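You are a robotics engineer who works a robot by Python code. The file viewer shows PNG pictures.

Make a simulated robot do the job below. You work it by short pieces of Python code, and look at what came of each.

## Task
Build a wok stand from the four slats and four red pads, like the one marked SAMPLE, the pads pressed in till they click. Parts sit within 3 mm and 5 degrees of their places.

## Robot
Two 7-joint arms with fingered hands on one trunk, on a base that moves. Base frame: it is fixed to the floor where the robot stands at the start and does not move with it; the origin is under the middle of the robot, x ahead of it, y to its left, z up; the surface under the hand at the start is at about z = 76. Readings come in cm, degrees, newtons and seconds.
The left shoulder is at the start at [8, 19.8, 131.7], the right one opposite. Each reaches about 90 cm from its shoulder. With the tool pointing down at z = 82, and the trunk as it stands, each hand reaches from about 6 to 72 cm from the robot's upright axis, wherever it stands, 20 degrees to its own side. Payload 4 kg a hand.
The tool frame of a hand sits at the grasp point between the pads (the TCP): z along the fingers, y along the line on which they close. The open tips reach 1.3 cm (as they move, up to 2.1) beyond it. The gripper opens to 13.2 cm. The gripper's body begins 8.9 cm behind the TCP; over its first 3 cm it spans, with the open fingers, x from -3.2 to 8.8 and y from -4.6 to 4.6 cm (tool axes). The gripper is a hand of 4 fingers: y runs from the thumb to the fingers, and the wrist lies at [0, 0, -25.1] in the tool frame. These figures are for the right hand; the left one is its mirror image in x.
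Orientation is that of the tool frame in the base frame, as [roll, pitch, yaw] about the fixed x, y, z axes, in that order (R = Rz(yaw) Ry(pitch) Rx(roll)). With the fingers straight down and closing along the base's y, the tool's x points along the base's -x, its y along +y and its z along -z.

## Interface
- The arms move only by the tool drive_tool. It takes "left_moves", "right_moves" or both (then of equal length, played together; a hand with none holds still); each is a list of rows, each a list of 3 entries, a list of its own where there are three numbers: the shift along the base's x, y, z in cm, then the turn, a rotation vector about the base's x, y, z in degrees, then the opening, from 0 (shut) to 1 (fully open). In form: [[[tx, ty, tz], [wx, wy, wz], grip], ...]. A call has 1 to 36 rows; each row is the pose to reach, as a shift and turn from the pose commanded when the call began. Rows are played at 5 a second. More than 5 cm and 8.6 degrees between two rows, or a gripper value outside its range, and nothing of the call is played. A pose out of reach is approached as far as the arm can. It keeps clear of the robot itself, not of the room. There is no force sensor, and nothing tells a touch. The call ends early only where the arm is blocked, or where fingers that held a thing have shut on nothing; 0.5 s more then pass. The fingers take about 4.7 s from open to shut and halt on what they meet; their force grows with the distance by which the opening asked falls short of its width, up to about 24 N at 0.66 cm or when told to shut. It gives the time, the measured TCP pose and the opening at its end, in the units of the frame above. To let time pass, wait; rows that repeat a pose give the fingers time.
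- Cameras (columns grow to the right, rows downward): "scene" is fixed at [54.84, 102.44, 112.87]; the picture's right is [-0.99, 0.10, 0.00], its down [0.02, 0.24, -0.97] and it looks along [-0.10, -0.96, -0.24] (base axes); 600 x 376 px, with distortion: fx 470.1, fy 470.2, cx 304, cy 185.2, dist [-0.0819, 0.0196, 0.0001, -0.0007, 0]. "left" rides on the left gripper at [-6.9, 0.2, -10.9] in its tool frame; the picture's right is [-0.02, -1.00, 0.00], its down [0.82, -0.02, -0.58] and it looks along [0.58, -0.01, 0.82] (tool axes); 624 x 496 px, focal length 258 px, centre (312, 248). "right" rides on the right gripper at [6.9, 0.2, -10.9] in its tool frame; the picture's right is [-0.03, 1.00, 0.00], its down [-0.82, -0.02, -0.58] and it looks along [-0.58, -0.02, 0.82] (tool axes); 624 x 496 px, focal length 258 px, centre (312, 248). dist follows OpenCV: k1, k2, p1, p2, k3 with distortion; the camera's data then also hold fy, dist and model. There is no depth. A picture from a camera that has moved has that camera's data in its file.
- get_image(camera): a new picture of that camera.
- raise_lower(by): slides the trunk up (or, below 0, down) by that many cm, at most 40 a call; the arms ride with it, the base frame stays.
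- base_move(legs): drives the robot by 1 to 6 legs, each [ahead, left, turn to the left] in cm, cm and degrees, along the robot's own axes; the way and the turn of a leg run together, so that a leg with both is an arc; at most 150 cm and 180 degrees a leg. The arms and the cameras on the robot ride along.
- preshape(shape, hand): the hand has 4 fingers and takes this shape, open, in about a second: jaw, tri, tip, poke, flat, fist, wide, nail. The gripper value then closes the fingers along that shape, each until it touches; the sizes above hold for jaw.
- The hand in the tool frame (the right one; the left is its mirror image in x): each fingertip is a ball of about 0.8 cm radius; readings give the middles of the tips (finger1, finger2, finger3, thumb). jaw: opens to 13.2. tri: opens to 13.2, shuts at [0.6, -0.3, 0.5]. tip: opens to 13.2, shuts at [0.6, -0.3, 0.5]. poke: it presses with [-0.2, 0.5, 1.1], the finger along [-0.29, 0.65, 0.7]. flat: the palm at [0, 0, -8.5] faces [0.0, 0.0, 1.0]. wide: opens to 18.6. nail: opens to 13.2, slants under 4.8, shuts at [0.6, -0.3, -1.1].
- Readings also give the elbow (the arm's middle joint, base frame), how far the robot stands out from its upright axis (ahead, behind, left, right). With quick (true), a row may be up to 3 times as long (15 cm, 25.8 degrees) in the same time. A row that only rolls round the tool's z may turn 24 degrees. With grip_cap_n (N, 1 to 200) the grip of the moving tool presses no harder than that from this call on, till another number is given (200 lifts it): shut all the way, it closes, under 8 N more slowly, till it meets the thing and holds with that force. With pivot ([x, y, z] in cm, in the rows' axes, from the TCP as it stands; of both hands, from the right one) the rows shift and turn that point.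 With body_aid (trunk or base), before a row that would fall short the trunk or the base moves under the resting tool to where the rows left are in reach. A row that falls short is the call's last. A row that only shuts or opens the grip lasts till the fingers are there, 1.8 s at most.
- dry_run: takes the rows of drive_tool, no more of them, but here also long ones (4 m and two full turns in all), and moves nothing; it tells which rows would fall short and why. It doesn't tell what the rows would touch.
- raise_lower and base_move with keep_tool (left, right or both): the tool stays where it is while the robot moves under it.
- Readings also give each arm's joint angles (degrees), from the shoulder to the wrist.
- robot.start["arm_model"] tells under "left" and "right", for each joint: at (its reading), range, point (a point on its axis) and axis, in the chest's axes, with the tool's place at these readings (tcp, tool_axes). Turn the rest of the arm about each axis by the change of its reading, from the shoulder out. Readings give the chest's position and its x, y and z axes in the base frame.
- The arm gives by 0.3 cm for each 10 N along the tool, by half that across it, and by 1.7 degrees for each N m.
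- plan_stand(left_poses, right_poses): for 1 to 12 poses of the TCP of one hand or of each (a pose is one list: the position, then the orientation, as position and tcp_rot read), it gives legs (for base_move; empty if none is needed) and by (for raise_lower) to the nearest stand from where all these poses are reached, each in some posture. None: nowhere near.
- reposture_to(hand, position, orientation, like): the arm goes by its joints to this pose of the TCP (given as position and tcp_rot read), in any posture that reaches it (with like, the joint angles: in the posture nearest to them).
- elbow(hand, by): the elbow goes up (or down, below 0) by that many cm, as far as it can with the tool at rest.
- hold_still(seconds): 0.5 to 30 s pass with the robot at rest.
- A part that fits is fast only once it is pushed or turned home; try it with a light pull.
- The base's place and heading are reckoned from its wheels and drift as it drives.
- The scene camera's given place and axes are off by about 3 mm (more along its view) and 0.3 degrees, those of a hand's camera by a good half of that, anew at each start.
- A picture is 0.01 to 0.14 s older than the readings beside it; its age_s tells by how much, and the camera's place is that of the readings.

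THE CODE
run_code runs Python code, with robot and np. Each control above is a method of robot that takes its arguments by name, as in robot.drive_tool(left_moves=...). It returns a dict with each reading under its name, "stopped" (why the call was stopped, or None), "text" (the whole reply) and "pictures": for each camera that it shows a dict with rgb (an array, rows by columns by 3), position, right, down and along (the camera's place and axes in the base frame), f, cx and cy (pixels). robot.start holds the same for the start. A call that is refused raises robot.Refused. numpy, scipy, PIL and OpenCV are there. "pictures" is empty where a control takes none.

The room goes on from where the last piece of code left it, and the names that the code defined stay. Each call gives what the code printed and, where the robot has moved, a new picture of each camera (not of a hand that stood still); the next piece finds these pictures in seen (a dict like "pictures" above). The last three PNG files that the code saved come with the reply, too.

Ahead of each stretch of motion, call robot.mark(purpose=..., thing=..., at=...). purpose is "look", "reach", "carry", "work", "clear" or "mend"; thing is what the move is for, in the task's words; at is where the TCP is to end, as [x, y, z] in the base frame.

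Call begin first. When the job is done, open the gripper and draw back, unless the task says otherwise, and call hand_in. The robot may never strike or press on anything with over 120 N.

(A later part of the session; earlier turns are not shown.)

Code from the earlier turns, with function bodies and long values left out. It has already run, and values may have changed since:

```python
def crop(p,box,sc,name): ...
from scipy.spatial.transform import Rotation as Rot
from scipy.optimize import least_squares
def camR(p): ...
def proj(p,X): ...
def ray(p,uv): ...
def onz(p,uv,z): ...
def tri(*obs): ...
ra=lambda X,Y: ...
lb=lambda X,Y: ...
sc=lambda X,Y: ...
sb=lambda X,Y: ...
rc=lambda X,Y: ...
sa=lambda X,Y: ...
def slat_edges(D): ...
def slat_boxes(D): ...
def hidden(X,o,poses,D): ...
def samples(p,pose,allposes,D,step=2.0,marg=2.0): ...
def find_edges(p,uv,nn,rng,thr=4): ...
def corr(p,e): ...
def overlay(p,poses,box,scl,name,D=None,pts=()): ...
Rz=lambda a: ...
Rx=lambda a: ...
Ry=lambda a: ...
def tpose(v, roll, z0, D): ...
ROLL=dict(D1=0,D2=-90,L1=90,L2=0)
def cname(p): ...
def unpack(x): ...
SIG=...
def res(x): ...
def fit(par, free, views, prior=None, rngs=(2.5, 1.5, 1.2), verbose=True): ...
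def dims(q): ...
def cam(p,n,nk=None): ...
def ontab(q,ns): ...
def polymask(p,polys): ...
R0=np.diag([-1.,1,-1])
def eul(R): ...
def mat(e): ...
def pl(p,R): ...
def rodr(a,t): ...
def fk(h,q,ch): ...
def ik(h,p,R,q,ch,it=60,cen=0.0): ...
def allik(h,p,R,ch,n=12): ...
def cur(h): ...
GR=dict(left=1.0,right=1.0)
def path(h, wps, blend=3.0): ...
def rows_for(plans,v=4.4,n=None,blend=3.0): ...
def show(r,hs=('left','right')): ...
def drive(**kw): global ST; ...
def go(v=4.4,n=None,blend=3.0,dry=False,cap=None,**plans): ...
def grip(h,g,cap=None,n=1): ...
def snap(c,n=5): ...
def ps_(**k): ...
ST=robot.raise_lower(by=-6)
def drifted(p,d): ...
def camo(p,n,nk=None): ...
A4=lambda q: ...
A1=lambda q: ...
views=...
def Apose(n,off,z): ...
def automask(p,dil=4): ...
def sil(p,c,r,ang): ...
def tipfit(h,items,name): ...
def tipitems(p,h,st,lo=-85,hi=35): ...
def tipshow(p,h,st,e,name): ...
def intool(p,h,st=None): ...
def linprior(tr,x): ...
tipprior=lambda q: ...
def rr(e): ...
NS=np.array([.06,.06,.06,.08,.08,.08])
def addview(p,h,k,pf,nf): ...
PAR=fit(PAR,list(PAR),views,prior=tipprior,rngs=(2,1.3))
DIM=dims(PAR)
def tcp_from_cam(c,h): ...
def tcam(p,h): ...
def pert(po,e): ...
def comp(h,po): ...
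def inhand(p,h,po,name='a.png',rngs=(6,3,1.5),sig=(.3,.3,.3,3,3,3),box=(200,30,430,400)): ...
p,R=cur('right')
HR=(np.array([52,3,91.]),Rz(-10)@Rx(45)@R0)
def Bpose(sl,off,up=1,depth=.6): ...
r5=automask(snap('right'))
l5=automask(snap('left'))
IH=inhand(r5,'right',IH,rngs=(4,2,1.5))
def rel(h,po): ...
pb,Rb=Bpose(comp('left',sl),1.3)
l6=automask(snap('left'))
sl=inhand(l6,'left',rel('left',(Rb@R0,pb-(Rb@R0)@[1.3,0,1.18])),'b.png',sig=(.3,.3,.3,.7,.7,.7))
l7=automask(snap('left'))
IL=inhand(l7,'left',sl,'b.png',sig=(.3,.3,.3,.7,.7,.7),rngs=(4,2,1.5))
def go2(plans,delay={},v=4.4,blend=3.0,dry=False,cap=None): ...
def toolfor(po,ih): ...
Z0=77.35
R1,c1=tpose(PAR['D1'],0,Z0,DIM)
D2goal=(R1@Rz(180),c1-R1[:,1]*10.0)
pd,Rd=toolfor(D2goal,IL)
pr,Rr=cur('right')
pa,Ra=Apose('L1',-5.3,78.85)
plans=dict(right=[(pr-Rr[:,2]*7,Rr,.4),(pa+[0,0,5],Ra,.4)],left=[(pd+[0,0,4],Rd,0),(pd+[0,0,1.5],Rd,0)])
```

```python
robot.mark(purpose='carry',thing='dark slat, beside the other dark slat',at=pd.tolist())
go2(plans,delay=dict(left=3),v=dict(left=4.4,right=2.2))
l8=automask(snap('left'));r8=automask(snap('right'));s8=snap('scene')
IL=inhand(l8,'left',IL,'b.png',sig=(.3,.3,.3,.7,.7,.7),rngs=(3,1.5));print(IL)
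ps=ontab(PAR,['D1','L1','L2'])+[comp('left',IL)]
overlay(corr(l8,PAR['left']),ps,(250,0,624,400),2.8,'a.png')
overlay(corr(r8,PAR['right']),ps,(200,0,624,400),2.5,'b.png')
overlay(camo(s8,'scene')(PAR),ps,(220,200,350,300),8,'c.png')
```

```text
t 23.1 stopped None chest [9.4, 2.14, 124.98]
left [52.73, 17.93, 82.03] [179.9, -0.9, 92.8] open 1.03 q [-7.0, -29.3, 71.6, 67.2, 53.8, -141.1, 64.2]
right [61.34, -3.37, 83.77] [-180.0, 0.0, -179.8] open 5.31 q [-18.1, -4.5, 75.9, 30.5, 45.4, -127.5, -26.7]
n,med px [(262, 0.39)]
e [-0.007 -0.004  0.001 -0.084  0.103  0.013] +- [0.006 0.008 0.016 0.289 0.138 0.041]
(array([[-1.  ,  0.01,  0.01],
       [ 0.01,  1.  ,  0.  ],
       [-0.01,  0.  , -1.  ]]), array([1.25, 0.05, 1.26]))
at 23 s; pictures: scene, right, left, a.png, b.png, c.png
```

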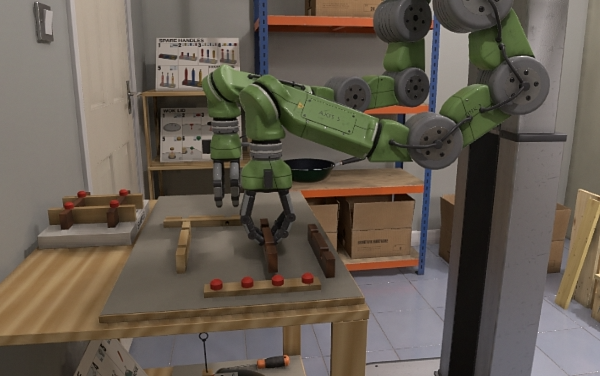

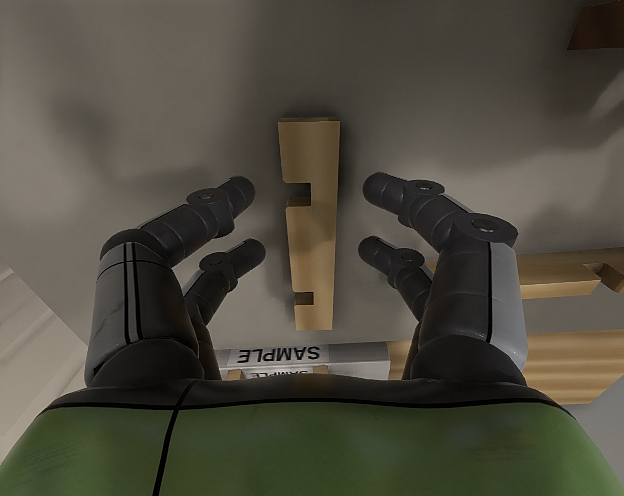

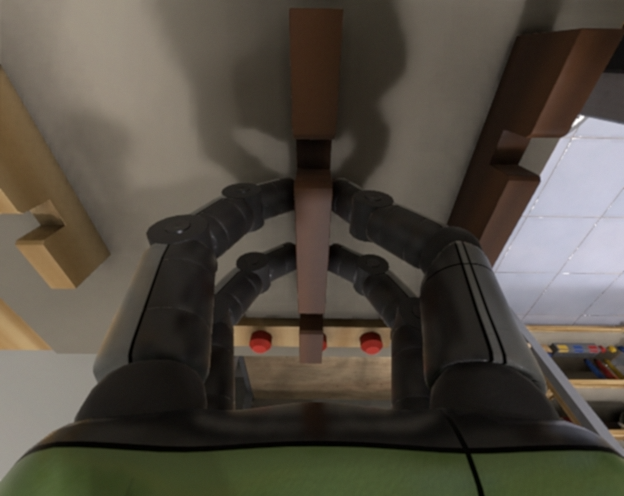

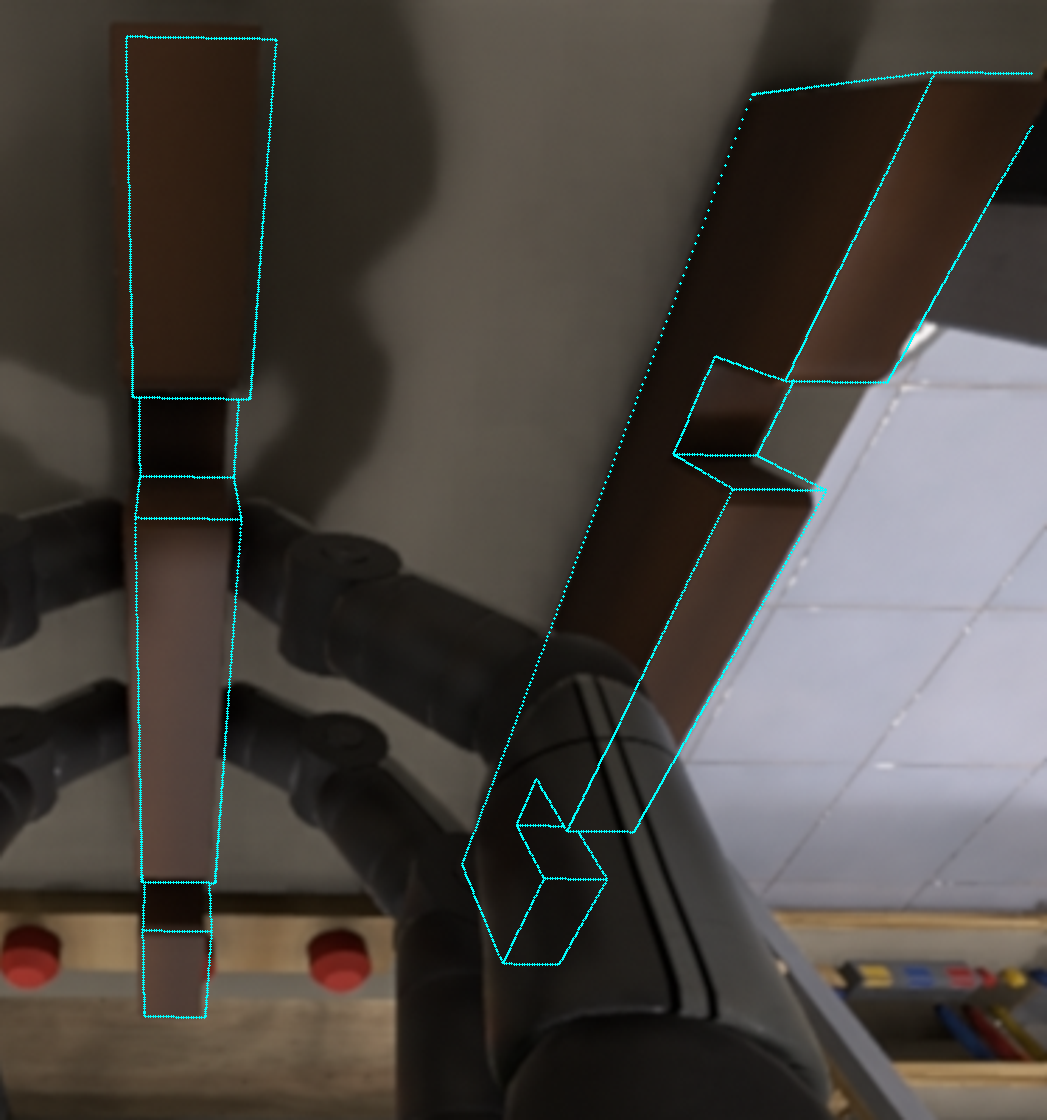

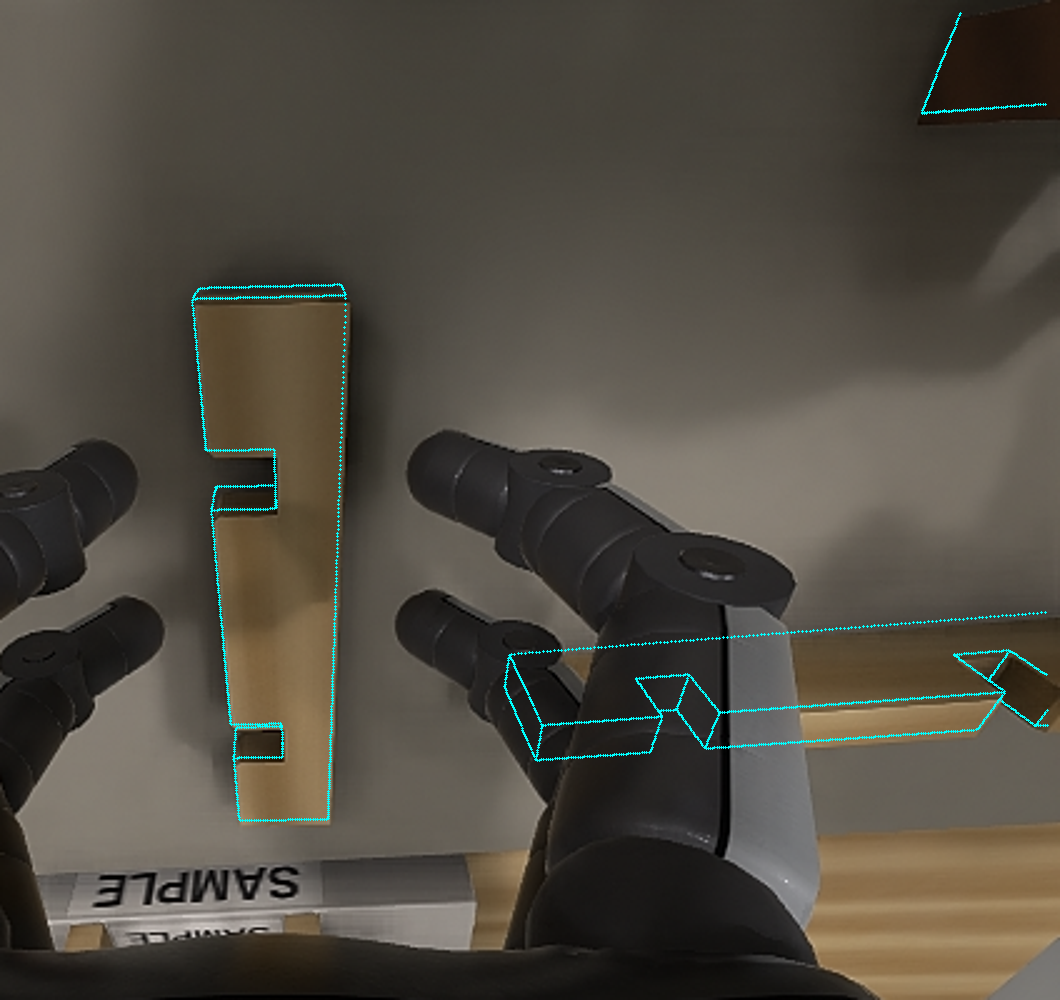

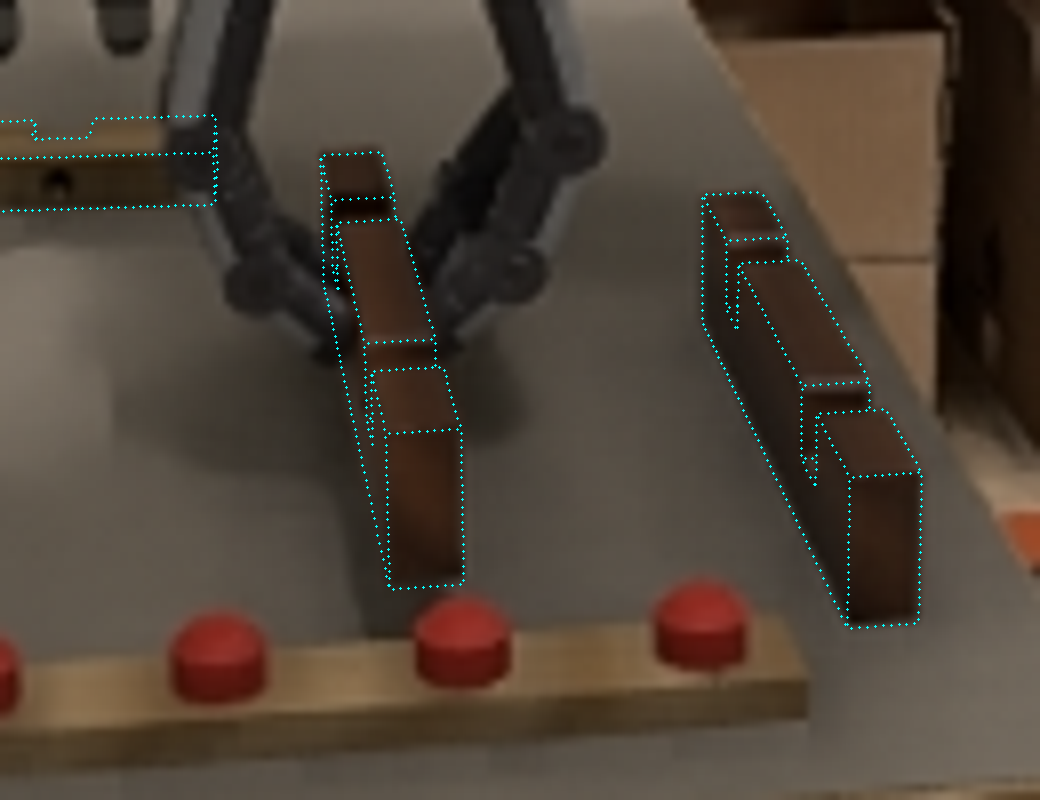

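```python
def slat_edges(D):
    L,H,T,s,w,d=[D[k] for k in 'LHTswd'];c=D.get('c',.15)
    pr=[(-L/2,-H/2),(L/2,-H/2),(L/2,H/2)]
    for m in(s,-s): pr+=[(m+w/2+c,H/2),(m+w/2,H/2-c),(m+w/2,H/2-d),(m-w/2,H/2-d),(m-w/2,H/2-c),(m-w/2-c,H/2)]
    pr+=[(-L/2,H/2)];E=[]
    for i,a in enumerate(pr):
        b=pr[(i+1)%len(pr)]
        for t in(-T/2,T/2): E.append([(a[0],t,a[1]),(b[0],t,b[1])])
        E.append([(a[0],-T/2,a[1]),(a[0],T/2,a[1])])
    return np.array(E)
def dims(q): return dict(zip('LHTswdc',q['dim']))
PAR['dim']=np.r_[PAR['dim'][:6],.15]
H8=comp('left',IL);PAR['h8']=np.zeros(6);SIG['h8']=np.array([.15,.15,.15,.7,.4,.4])
def noise_for(p,h):  # view error that makes the picture agree with the TCP reading
    t,R=cur(h);c=tcam(p,h);pos=t+R@c['position'];Rc=camR(c)@R.T;R_=camR(p)
    return np.r_[R_@(pos-p['position']),np.degrees(Rot.from_matrix(R_@Rc.T).as_rotvec())]-PAR[h]
pf8=lambda q:ontab(q,['D1','L1','L2'])+[pert(H8,q['h8'])]
addview(l8,'left','l8',pf8,4);PAR['n_l8']=noise_for(l8,'left');print(PAR['n_l8'])
addview(r8,'right','r8',pf8,4);automask(s8,1);views.append((camo(s8,'scene'),pf8,.4,4))
PAR=fit(PAR,['h8','n_l8','n_r8'],views[-3:],rngs=(7,4),verbose=False)
PAR=fit(PAR,list(PAR),views,prior=lambda q:np.r_[tipprior(q),(q['dim'][6]-.15)/.03],rngs=(3,1.5));DIM=dims(PAR)
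print(PAR['n_l8'],PAR['n_r8'])
Hs=pert(H8,PAR['h8']);R1,c1=ontab(PAR,['D1'])[0];print('rel',R1.T@(Hs[1]-c1),eul(R1.T@Hs[0]))
overlay(views[-3][0](PAR),pf8(PAR),(0,0,624,400),2.2,'a.png')
```

```text
[ 0.2   0.06  0.08 -0.03 -0.22  0.04]
n,med px [(270, 0.15), (530, 0.14), (136, 0.26), (660, 0.17), (626, 0.18), (78, 0.22), (75, 0.37), (431, 0.2), (161, 0.32), (780, 0.3), (444, 0.14), (312, 0.21)]
dim [18.947  3.569  1.571  4.983  1.685  1.82   0.152] +- [0.021 0.008 0.004 0.006 0.006 0.006 0.005]
z0 [77.431] +- [0.035]
D1 [42.834 18.673 93.42 ] +- [0.033 0.033 0.06 ]
D2 [ 72.328 -19.73   96.545] +- [0.039 0.038 0.088]
L1 [66.635 -3.285 -0.058] +- [0.032 0.03  0.071]
L2 [69.13  14.372 94.329] +- [0.036 0.033 0.088]
scene [ 0.382 -0.098 -0.023  0.068  0.082 -0.01 ] +- [0.142 0.086 0.136 0.051 0.082 0.055]
right [ 0.023  0.267 -0.315 -0.285  0.17   0.074] +- [0.017 0.016 0.024 0.05  0.052 0.05 ]
left [-0.042 -0.016  0.12  -0.06  -0.091  0.015] +- [0.018 0.021 0.023 0.081 0.06  0.05 ]
drift [ 0.048 -0.08   0.025] +- [0.061 0.082 0.071]
h8 [ 0.125  0.085  0.083 -0.206 -0.417  0.081] +- [0.032 0.032 0.036 0.231 0.11  0.067]
[ 0.06 -0.05 -0.01 -0.01 -0.04  0.03] [ 0.01 -0.11 -0.01  0.06 -0.03 -0.02]
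rel [-0.19 -9.98  1.66] [  -0.33   -0.29 -179.82]
at 23 s; pictures: a.png
```

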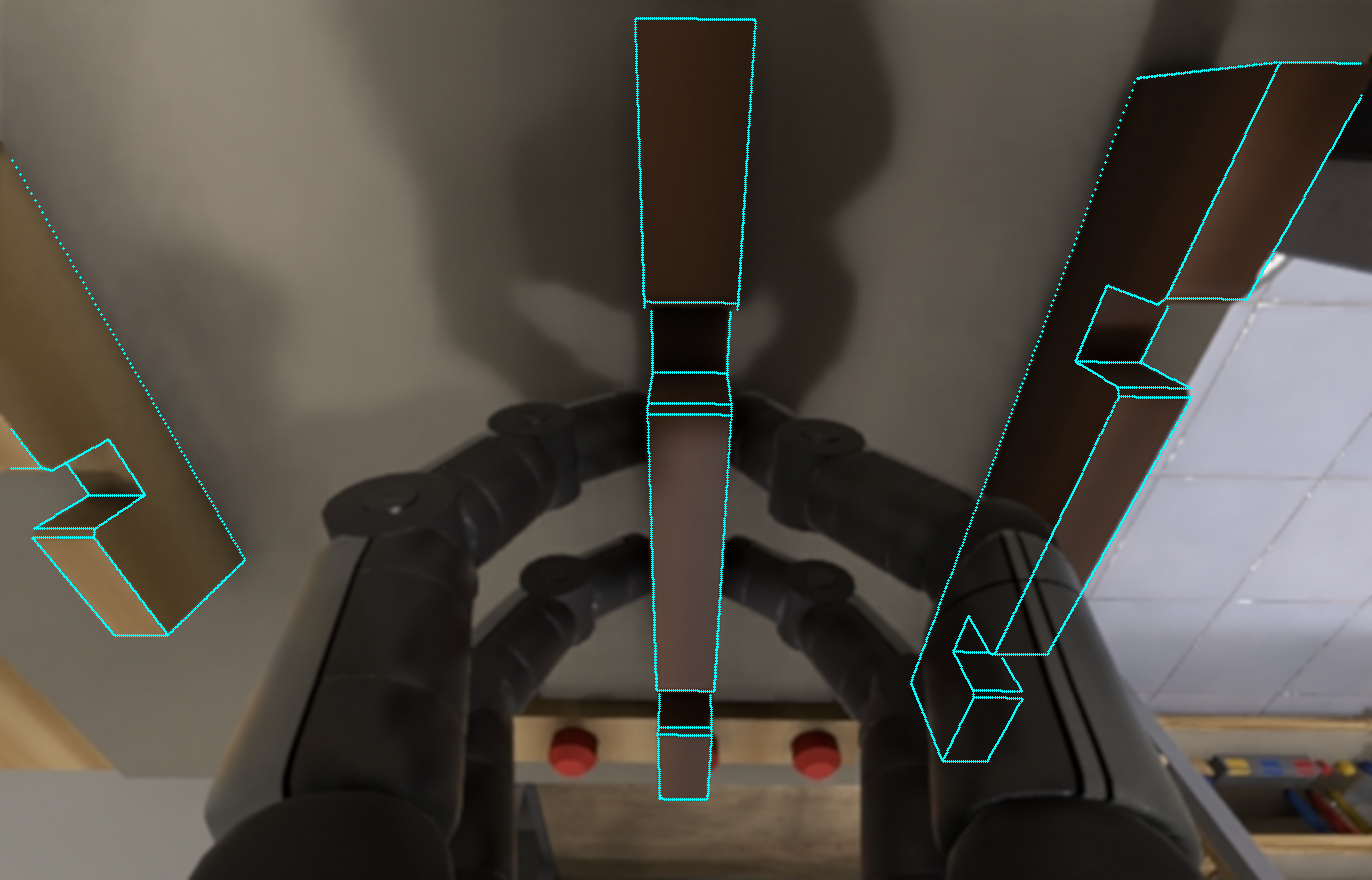

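```python
Z0=PAR['z0'][0]
def cur(h):
    p=ST['pictures'].get(h) if ST.get('pictures') else None
    if p is None: p=robot.get_image(camera=h)['pictures'][h]
    return tcp_from_cam(corr(p,PAR[h]),h)
def moveto(h,now,goal):
    p,R=cur(h);dR=goal[0]@now[0].T;return goal[1]+dR@(p-now[1]),dR@R
D2goal=(R1@Rz(180),c1-R1[:,1]*2*DIM['s']+[0,0,.03])
pd,Rd=moveto('left',Hs,D2goal)
pa,Ra=Apose('L1',-5.3,Z0+1.42);pa=pa+cur('right')[0]-tcp_from_cam(views[-2][0](PAR),'right')[0]
print(cur('left')[0],pd,pa)
go(left=[(pd,Rd,0)],right=[(pa,Ra,.37)],v=2)
l9=automask(snap('left'));r9=automask(snap('right'));s9=automask(snap('scene'),1)
def heldfit(l,s,fixed,IL,r=None,name='a.png',free=()):
    H=comp('left',IL);q=dict(PAR,hh=np.zeros(6),n_a=np.zeros(6),n_b=np.zeros(6));SIG.update(hh=SIG['h8'],n_a=NS,n_b=NS)
    pf=lambda q:ontab(q,fixed)+[pert(H,q['hh'])];n=len(fixed)+1
    vs=[(cam(l,'left','n_a'),pf,.5,n),(camo(s,'scene'),pf,.4,n)]+([(cam(r,'right','n_b'),pf,.4,n)] if r else [])
    q=fit(q,['hh','n_a']+(['n_b'] if r else [])+list(free),vs,rngs=(4,2.5,1.5),prior=lambda q:np.concatenate([[0]]+[(q[k]-PAR[k])/[.2,.2,1] for k in free]));print(q['n_a'],q['n_b'])
    overlay(vs[0][0](q),pf(q),(0,0,624,400),2.2,name);return pert(H,q['hh']),q,vs
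IL=inhand(l9,'left',IL,'b.png',sig=(.3,.3,.3,.7,.7,.7),rngs=(3,1.5))
Hs,q,vs=heldfit(l9,s9,['D1','L1','L2'],IL,r9);print('rel',R1.T@(Hs[1]-c1),eul(R1.T@Hs[0]))
print('L1 in right',rel('right',ontab(PAR,['L1'])[0]))
```

```text
[52.89 17.84 82.06] [52.85 18.01 80.42] [61.44 -3.29 78.91]
t 24.5 stopped None chest [9.35, 2.12, 124.98]
left [52.75, 18.14, 80.36] [180.0, -0.9, 92.9] open 1.03 q [-6.7, -28.5, 68.2, 68.0, 51.3, -137.6, 61.5]
right [61.11, -3.29, 78.87] [-180.0, 0.3, 179.7] open 4.89 q [-18.2, -4.5, 68.4, 32.6, 39.9, -118.5, -31.5]
n,med px [(303, 0.3)]
e [-0.011 -0.015  0.097 -0.345 -0.525 -0.032] +- [0.006 0.007 0.012 0.27  0.111 0.045]
n,med px [(744, 0.27), (307, 0.2), (390, 0.18)]
hh [ 0.084 -0.02   0.147 -0.012  0.006  0.028] +- [0.006 0.01  0.012 0.255 0.106 0.047]
[ 0.02  0.01 -0.17 -0.02  0.02 -0.06] [ 0.02 -0.04  0.01  0.05 -0.04  0.07]
rel [-0.03 -9.91  0.07] [  -0.61   -0.49 -179.75]
L1 in right (array([[-1.  , -0.01, -0.  ],
       [ 0.  , -0.  , -1.  ],
       [ 0.01, -1.  ,  0.  ]]), array([-5.41,  0.07,  0.76]))
at 24 s; pictures: scene, right, left, b.png, a.png
```

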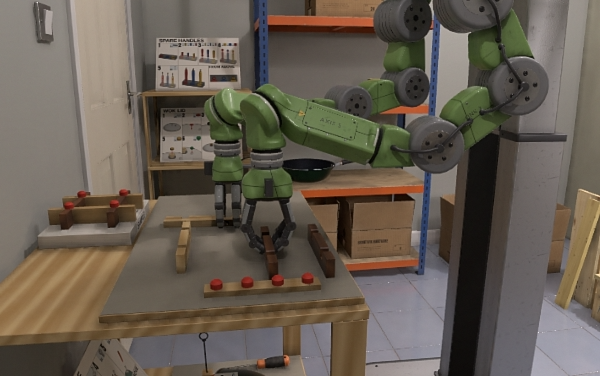

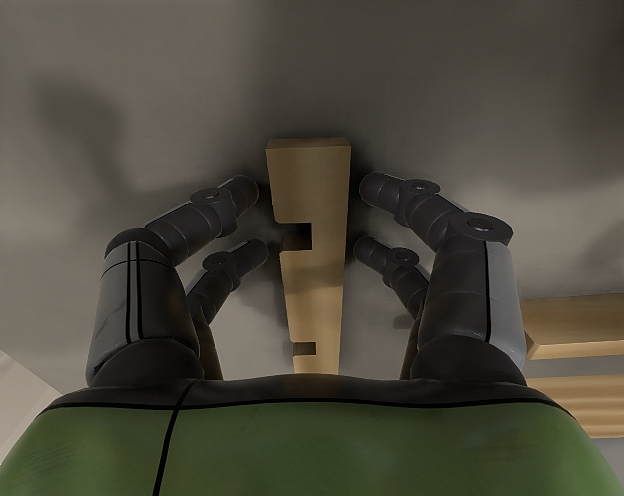

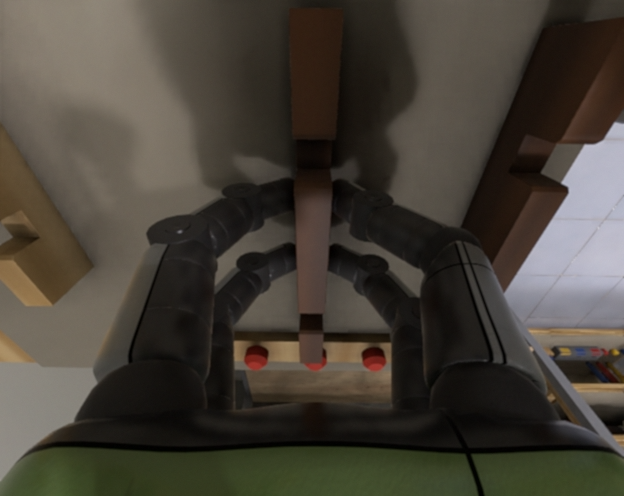

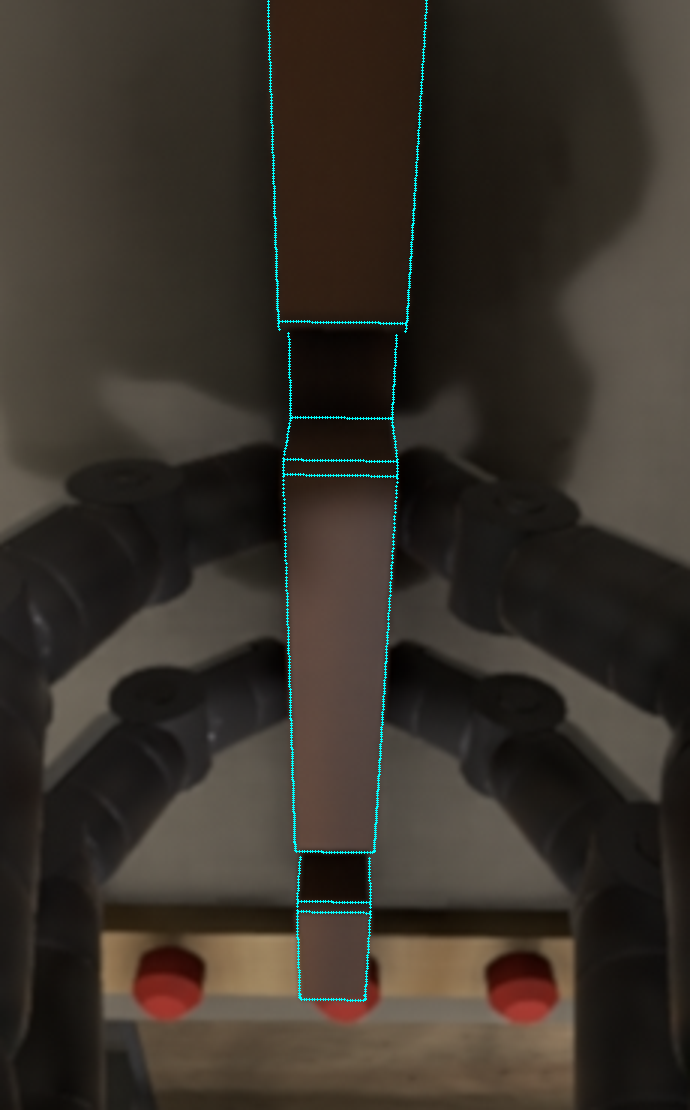

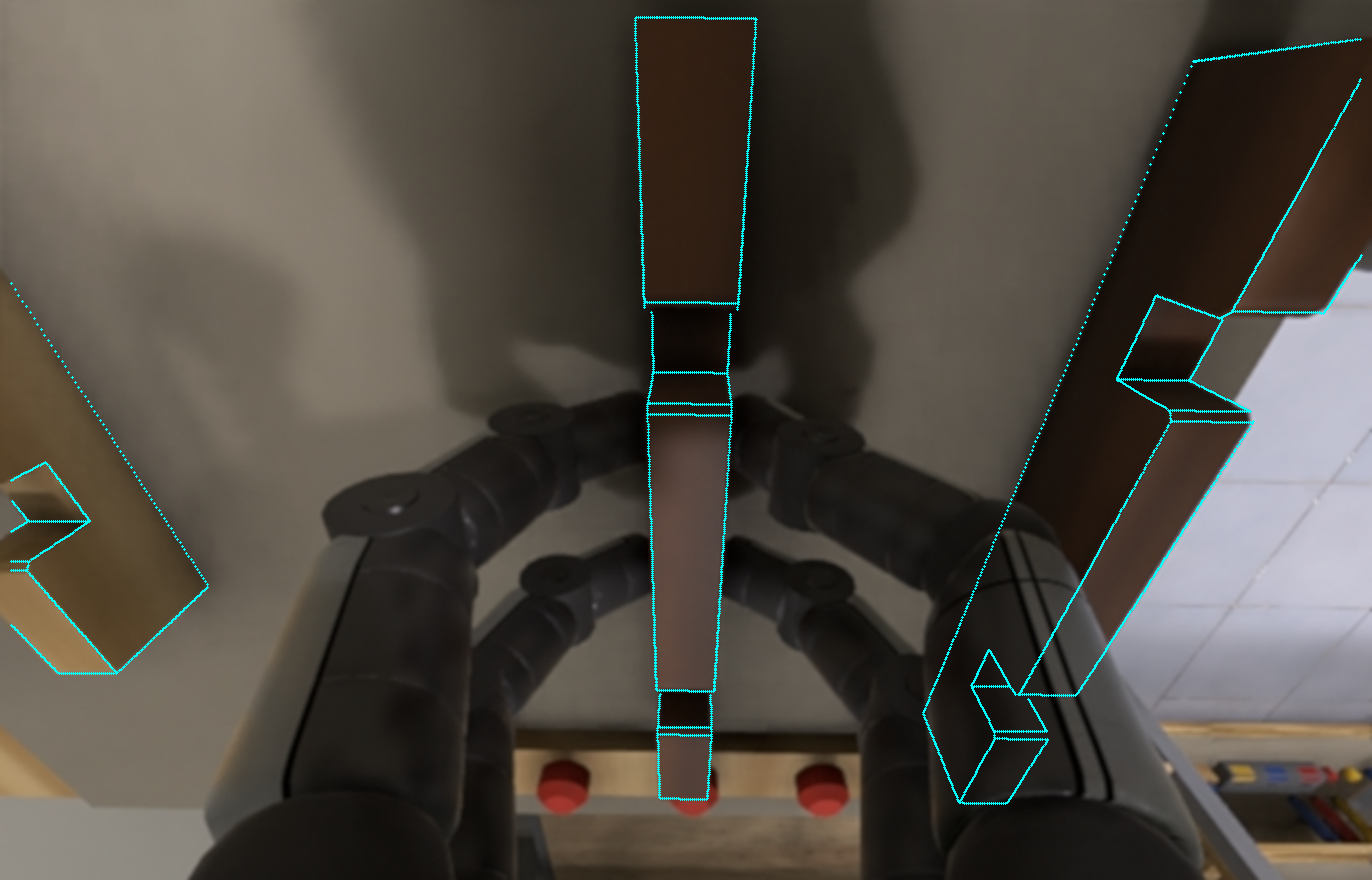

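```python
d=[.06,.03,-.08];w=[0,0,-.2]
drive(left_moves=[[d,w,0]],right_moves=[[[0.05,0,0],[0,0,0],.3]])
robot.mark(purpose='clear',thing='dark slat',at=list(ST['left_position']))
drive(left_moves=[[[0,0,0],[0,0,0],.27]],right_moves=[[[0,0,0],[0,0,0],0]])
l10=automask(snap('left'));r10=automask(snap('right'));s10=automask(snap('scene'),1)
ROLL['E2']=0;PAR['E2']=np.r_[D2goal[1][:2],PAR['D1'][2]]
pf10=lambda q:ontab(q,['D1','E2','L2'])
addview(l10,'left','l10',pf10,3);views.append((camo(s10,'scene'),pf10,.4,3))
PAR=fit(PAR,['E2','n_l10'],views[-2:],rngs=(4,2.5,1.5));print(R1.T@(ontab(PAR,['E2'])[0][1]-c1),PAR['E2'][2]-PAR['D1'][2])
IH=inhand(r10,'right',rel('right',ontab(PAR,['L1'])[0]));print(IH)
```

```text
t 25.1 stopped None chest [9.35, 2.11, 124.98]
left [52.76, 18.17, 80.35] [179.8, -1.3, 92.5] open 1.03 q [-6.9, -28.4, 68.1, 68.1, 50.9, -137.7, 61.2]
right [61.33, -3.4, 78.89] [-180.0, 0.3, 179.7] open 3.81 q [-18.1, -4.0, 68.0, 32.4, 39.8, -118.2, -31.8]
t 26.6 stopped None chest [9.36, 2.12, 124.98]
left [52.76, 18.06, 80.35] [179.9, -1.4, 92.4] open 3.57 q [-6.9, -28.4, 68.0, 68.1, 50.8, -137.7, 61.2]
right [61.32, -3.39, 78.89] [-180.0, 0.3, 179.7] open 3.41 q [-18.1, -4.0, 68.0, 32.4, 39.8, -118.3, -31.8]
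n,med px [(719, 0.36), (209, 0.18)]
E2 [52.732 19.267 93.466] +- [0.009 0.008 0.053]
[ 0.   -9.92  0.  ] 0.04617644665313492
n,med px [(300, 0.25)]
e [ 0.145 -0.105  0.171 -2.164  0.652 -0.203] +- [0.012 0.018 0.007 0.5   0.056 0.131]
(array([[-1.  , -0.01, -0.01],
       [ 0.01,  0.04, -1.  ],
       [ 0.01, -1.  , -0.04]]), array([-5.4 ,  0.01,  0.62]))
at 27 s; pictures: scene, right, left, a.png
```

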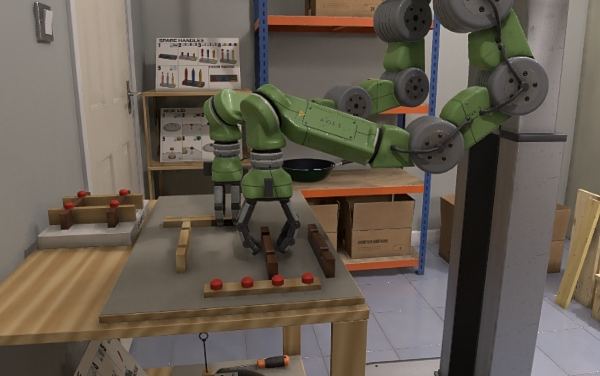

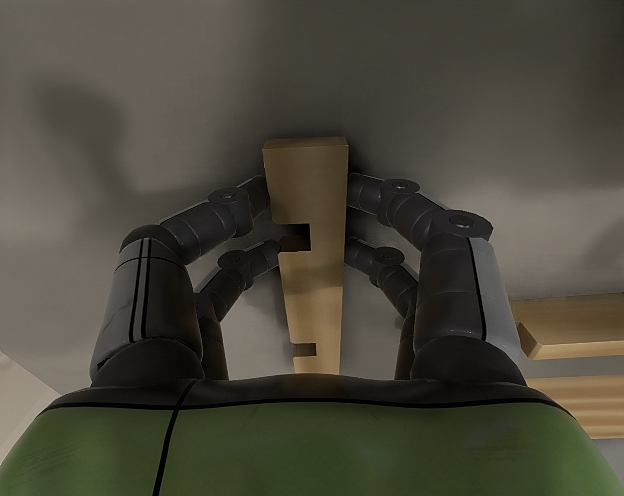

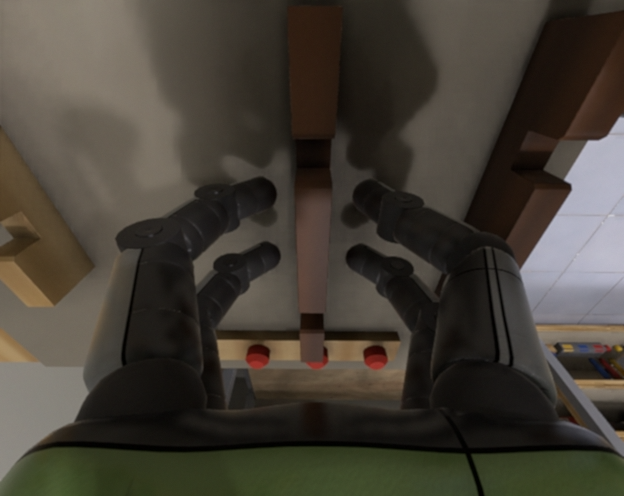

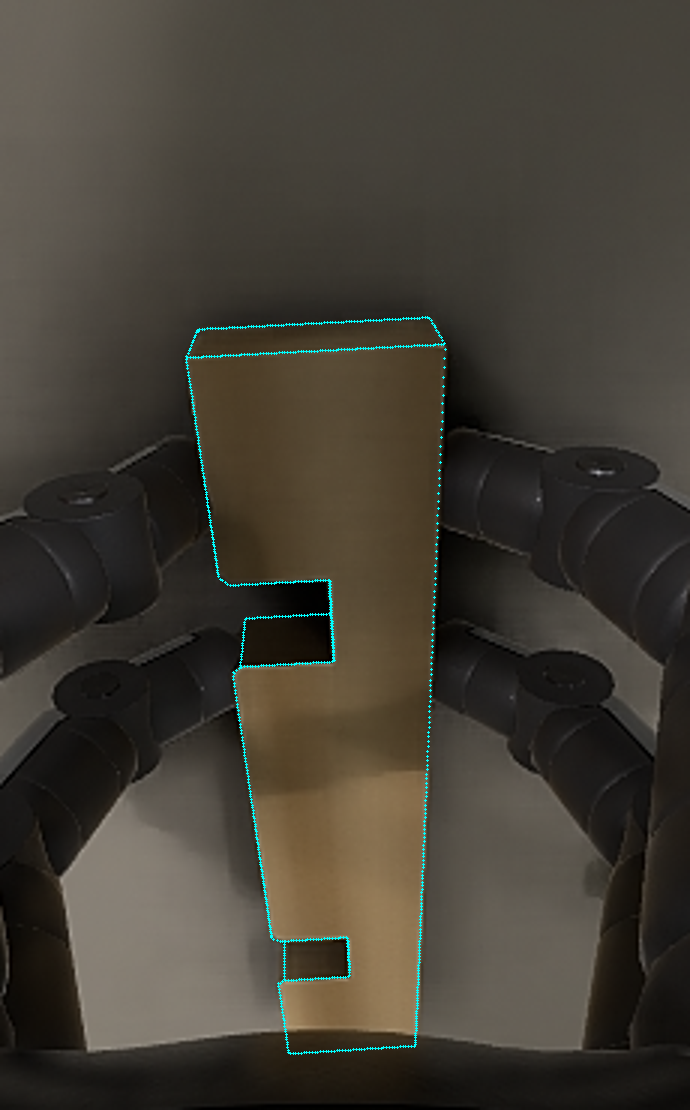

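```python
pb,Rb=Bpose((HR[1]@IH[0],HR[0]+HR[1]@IH[1]),.7,up=-1,depth=.4);print(pb,eul(Rb))
pr,Rr=cur('right');pl_,Rl=cur('left')
plans=dict(right=[(pr+[0,0,5],Rr,0),(HR[0],HR[1],0)],left=[(pl_+[0,0,7],Rl,.27),(pb-Rb[:,2]*8,Rb,.27),(pb-Rb[:,2]*4,Rb,.27)])
vv=dict(left=4.4,right=3.2)
kw=go2(plans,v=vv,dry=True,blend=4)
assert robot.dry_run(**kw)['text'].startswith('every')
robot.mark(purpose='carry',thing='light slat, to the left hand to turn its notches down',at=HR[0].tolist())
drive(**kw)
r11=automask(snap('right'));l11=automask(snap('left'))
IH=inhand(r11,'right',IH,rngs=(4,2,1.5));print(IH)
sl=rel('left',comp('right',IH))
sl=inhand(l11,'left',sl,'b.png',sig=(.3,.3,.3,.7,.7,.7),rngs=(5,3,1.5));print(sl)
```

```text
[58.24  3.39 91.51] [-132.81    0.25  170.9 ]
16 rows: every row is in reach
left fingertips at the last pose, as now bent (base frame): [[60.9, 7.5, 91.9], [57.3, 8.1, 91.9], [56.7, 4.5, 95.7], [60.4, 4.0, 95.7]]
right fingertips at the last pose, as now bent (base frame): [[50.5, 5.2, 92.3], [54.1, 4.6, 92.4], [53.5, 1.4, 89.1], [50.0, 2.0, 89.1]]
t 30.4 stopped None chest [9.32, 2.05, 124.79]
left [58.85, 6.49, 94.03] [-133.4, 0.3, 171.1] open 3.57 q [3.4, -11.2, 86.8, 28.3, 101.4, -138.6, 144.5]
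right [51.92, 2.94, 91.27] [134.9, -0.1, 170.1] open 3.26 q [-5.8, -44.7, 85.1, 68.6, 80.4, -113.5, -28.4]
n,med px [(159, 0.5)]
e [ 0.002 -0.067 -0.023  2.005  0.075 -1.387] +- [0.013 0.022 0.011 0.777 0.074 0.13 ]
(array([[-1.  , -0.03, -0.02],
       [ 0.02,  0.  , -1.  ],
       [ 0.03, -1.  , -0.  ]]), array([-5.4 ,  0.03,  0.69]))
n,med px [(10, 0.94)]
e [0.002 0.089 0.128 0.021 0.077 0.272] +- [0.3   0.049 0.263 0.698 0.695 0.498]
(array([[-1.  , -0.02, -0.  ],
       [ 0.02, -1.  ,  0.03],
       [-0.  ,  0.03,  1.  ]]), array([ 1.01, -0.17,  5.51]))
at 30 s; pictures: scene, right, left, a.png, b.png
```

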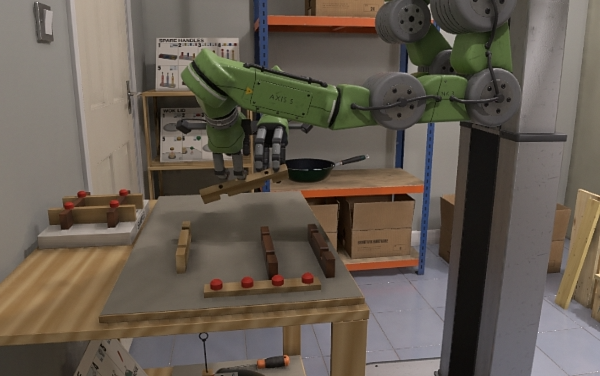

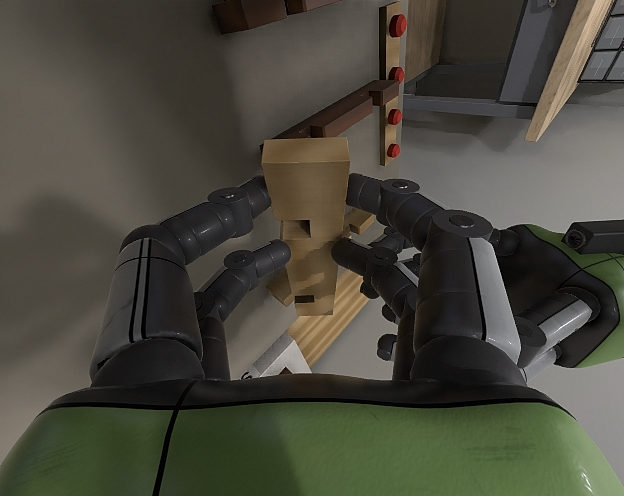

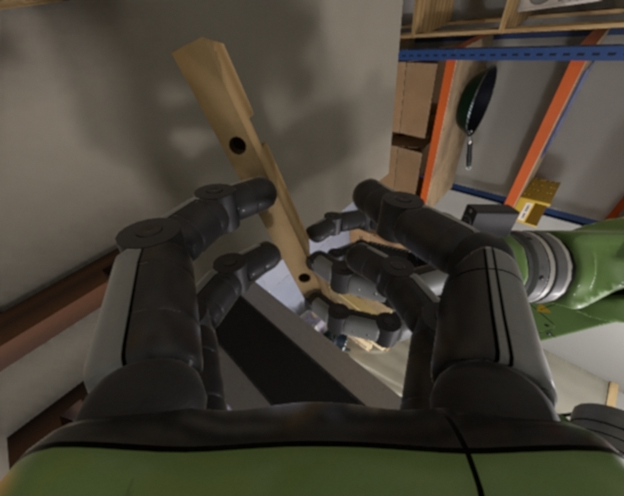

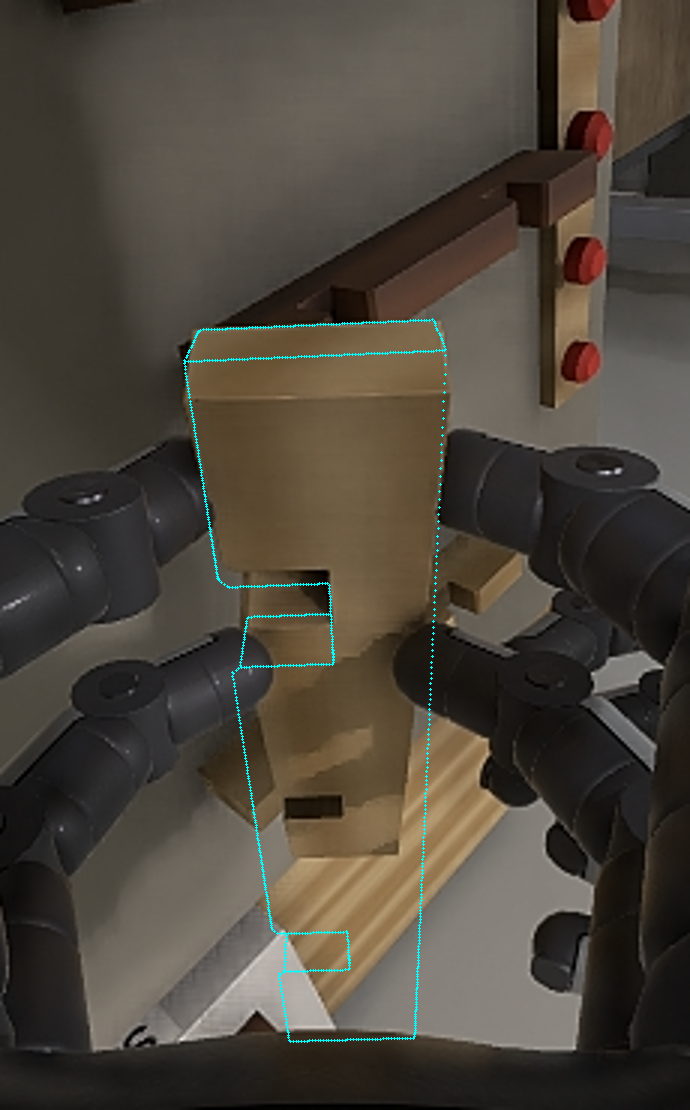

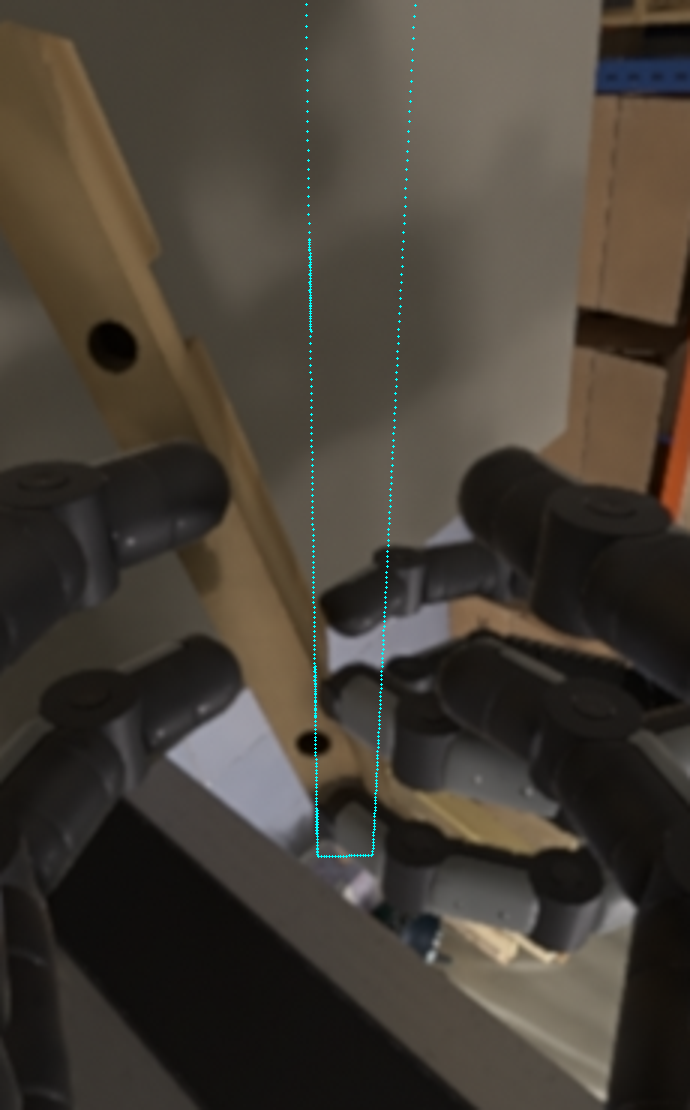

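```python
r12=automask(snap('right',2));l12=automask(snap('left',2))
print(np.abs(r12['rgb'][140:320,260:350].astype(float)-r11['rgb'][140:320,260:350]).mean())
def ptfit(c,po,pts):
    f=lambda e:np.concatenate([proj(c,pert(po,e)[1]+pert(po,e)[0]@(np.array(sg)*[DIM['L'],DIM['T'],DIM['H']]/2))[0]-uv for sg,uv in pts])
    o=least_squares(f,np.zeros(6));print(o.x,o.fun);return pert(po,o.x)
U=lambda X,Y:(200+X/3,30+Y/3)
IH2=ptfit(tcam(r11,'right'),IH,[((-1,1,1),U(182,399)),((-1,1,-1),U(450,394)),((-1,-1,1),U(195,330)),((-1,-1,-1),U(441,320)),((1,1,1),U(292,857)),((1,1,-1),U(398,853))])
a=inhand(r11,'right',IH2,rngs=(3,2,1.5));IH=inhand(r12,'right',a,rngs=(4,2,1.5));print(IH)
sl=inhand(l12,'left',rel('left',comp('right',IH)),'b.png',sig=(.3,.3,.3,1,1,1),rngs=(5,3,1.5),box=(150,20,430,350));print(sl)
pb,Rb=Bpose(comp('left',sl),.7,up=-1,depth=.5);print(pb,eul(Rb))
go(left=[(pb-Rb[:,2]*3,Rb,.3),(pb,Rb,.27)],v=3,dry=True)
```

```text
0.6652263374485596
[ -0.46  -2.62   0.02   0.91  -0.39 -19.79] [ 0.31  0.45  0.01 -0.35 -0.32 -0.5  -0.05  0.38  0.15 -0.4  -0.11  0.44]
n,med px [(238, 0.26)]
e [-0.017  0.056  0.003 -0.311 -0.097  0.159] +- [0.023 0.019 0.009 0.486 0.065 0.099]
n,med px [(238, 0.26)]
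e [-0.    -0.    -0.    -0.006  0.001 -0.001] +- [0.023 0.019 0.009 0.486 0.065 0.099]
(array([[-0.93, -0.37, -0.01],
       [ 0.01, -0.  , -1.  ],
       [ 0.37, -0.93,  0.01]]), array([-4.87, -0.02,  3.24]))
n,med px [(192, 0.22)]
e [ 0.056  0.109 -0.069 -0.378 -0.026 -0.115] +- [0.009 0.012 0.05  0.312 0.408 0.1  ]
(array([[-0.93, -0.36,  0.01],
       [ 0.36, -0.93,  0.03],
       [-0.  ,  0.03,  1.  ]]), array([1.43, 2.39, 5.27]))
[57.96  5.29 89.61] [-136.85  -14.77 -174.05]
7 rows: every row is in reach
left fingertips at the last pose, as now bent (base frame): [[59.0, 7.0, 87.0], [55.5, 6.7, 87.9], [56.8, 3.0, 91.3], [60.4, 3.4, 90.4]]
at 30 s; pictures: scene, a.png, b.png
```

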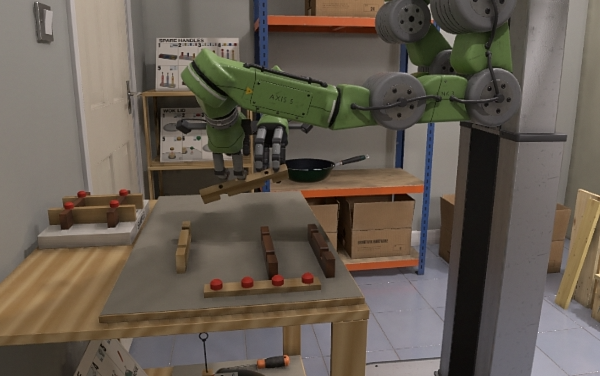

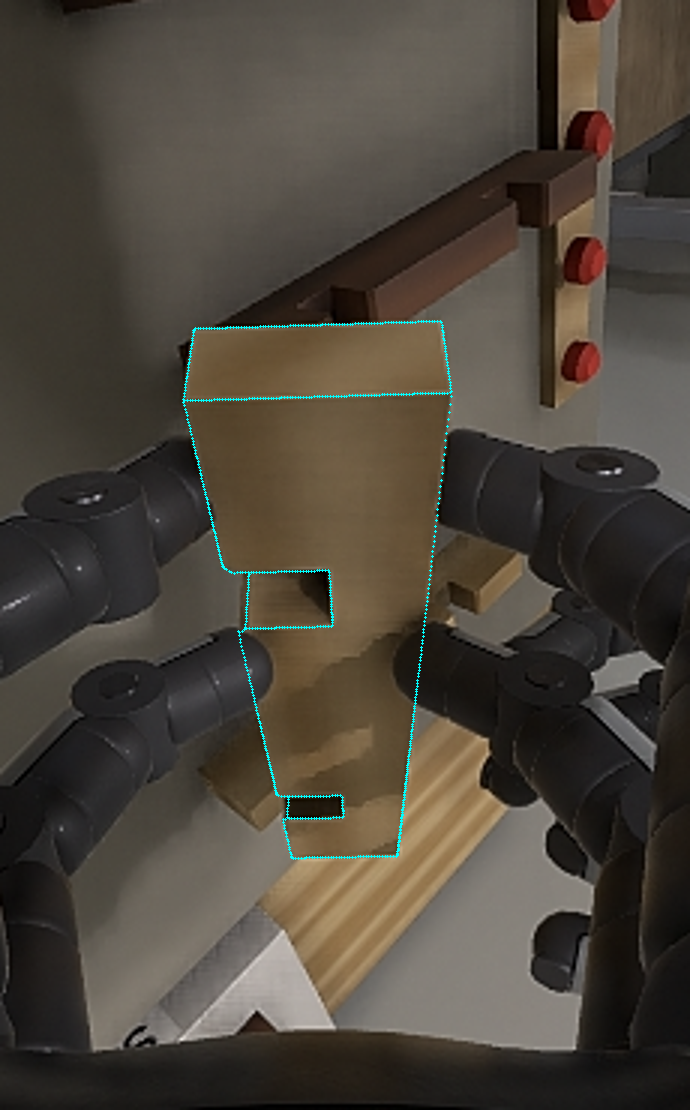

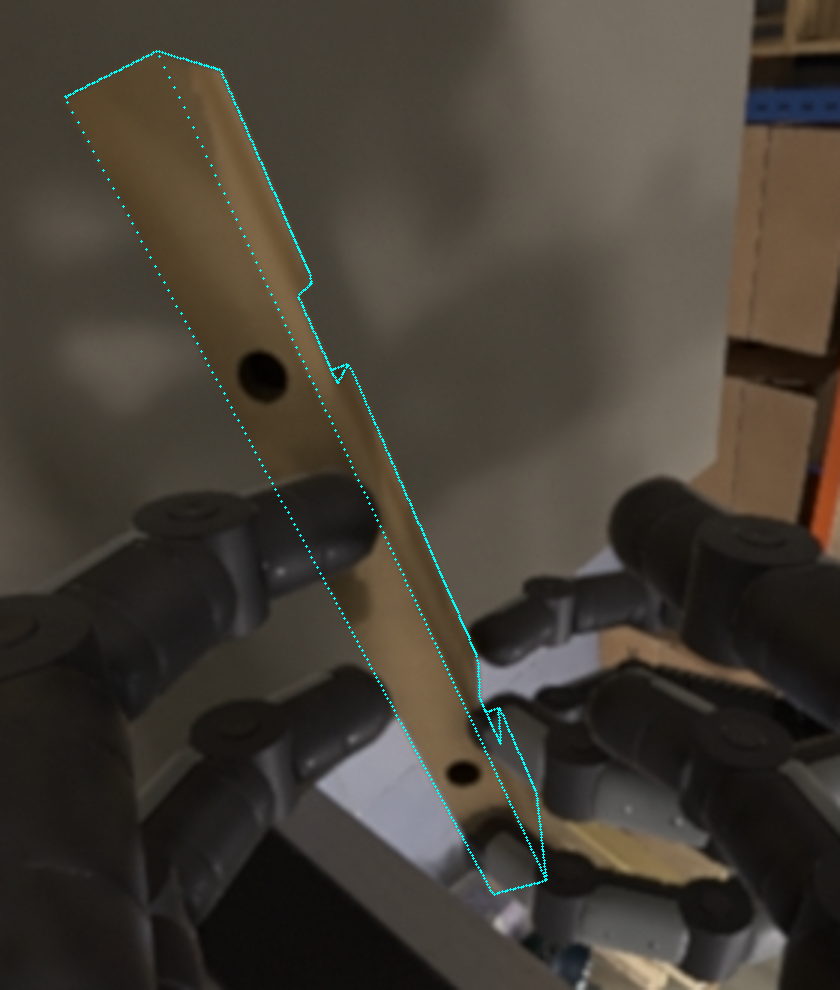

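```python
robot.mark(purpose='reach',thing='light slat in the right hand',at=pb.tolist())
go(left=[(pb-Rb[:,2]*3,Rb,.29),(pb,Rb,.25)],v=3,blend=2)
l13=automask(snap('left',3))
sl=inhand(l13,'left',rel('left',comp('right',IH)),'b.png',sig=(.3,.3,.3,1,1,1),rngs=(7,4,2,1.5),box=(200,0,430,400));print(sl)
```

```text
t 32.3 stopped None chest [9.31, 2.03, 124.79]
left [58.02, 5.38, 89.34] [-136.9, -14.6, -174.3] open 3.18 q [1.5, -14.7, 86.1, 26.6, 92.1, -129.4, 155.3]
n,med px [(72, 0.16)]
e [ 0.143  0.109 -0.029 -0.002  0.42  -0.539] +- [0.22  0.032 0.092 0.994 0.644 0.108]
(array([[-1.  , -0.01, -0.  ],
       [ 0.01, -1.  ,  0.01],
       [-0.  ,  0.01,  1.  ]]), array([ 0.75, -0.03,  1.16]))
at 32 s; pictures: scene, left, b.png
```

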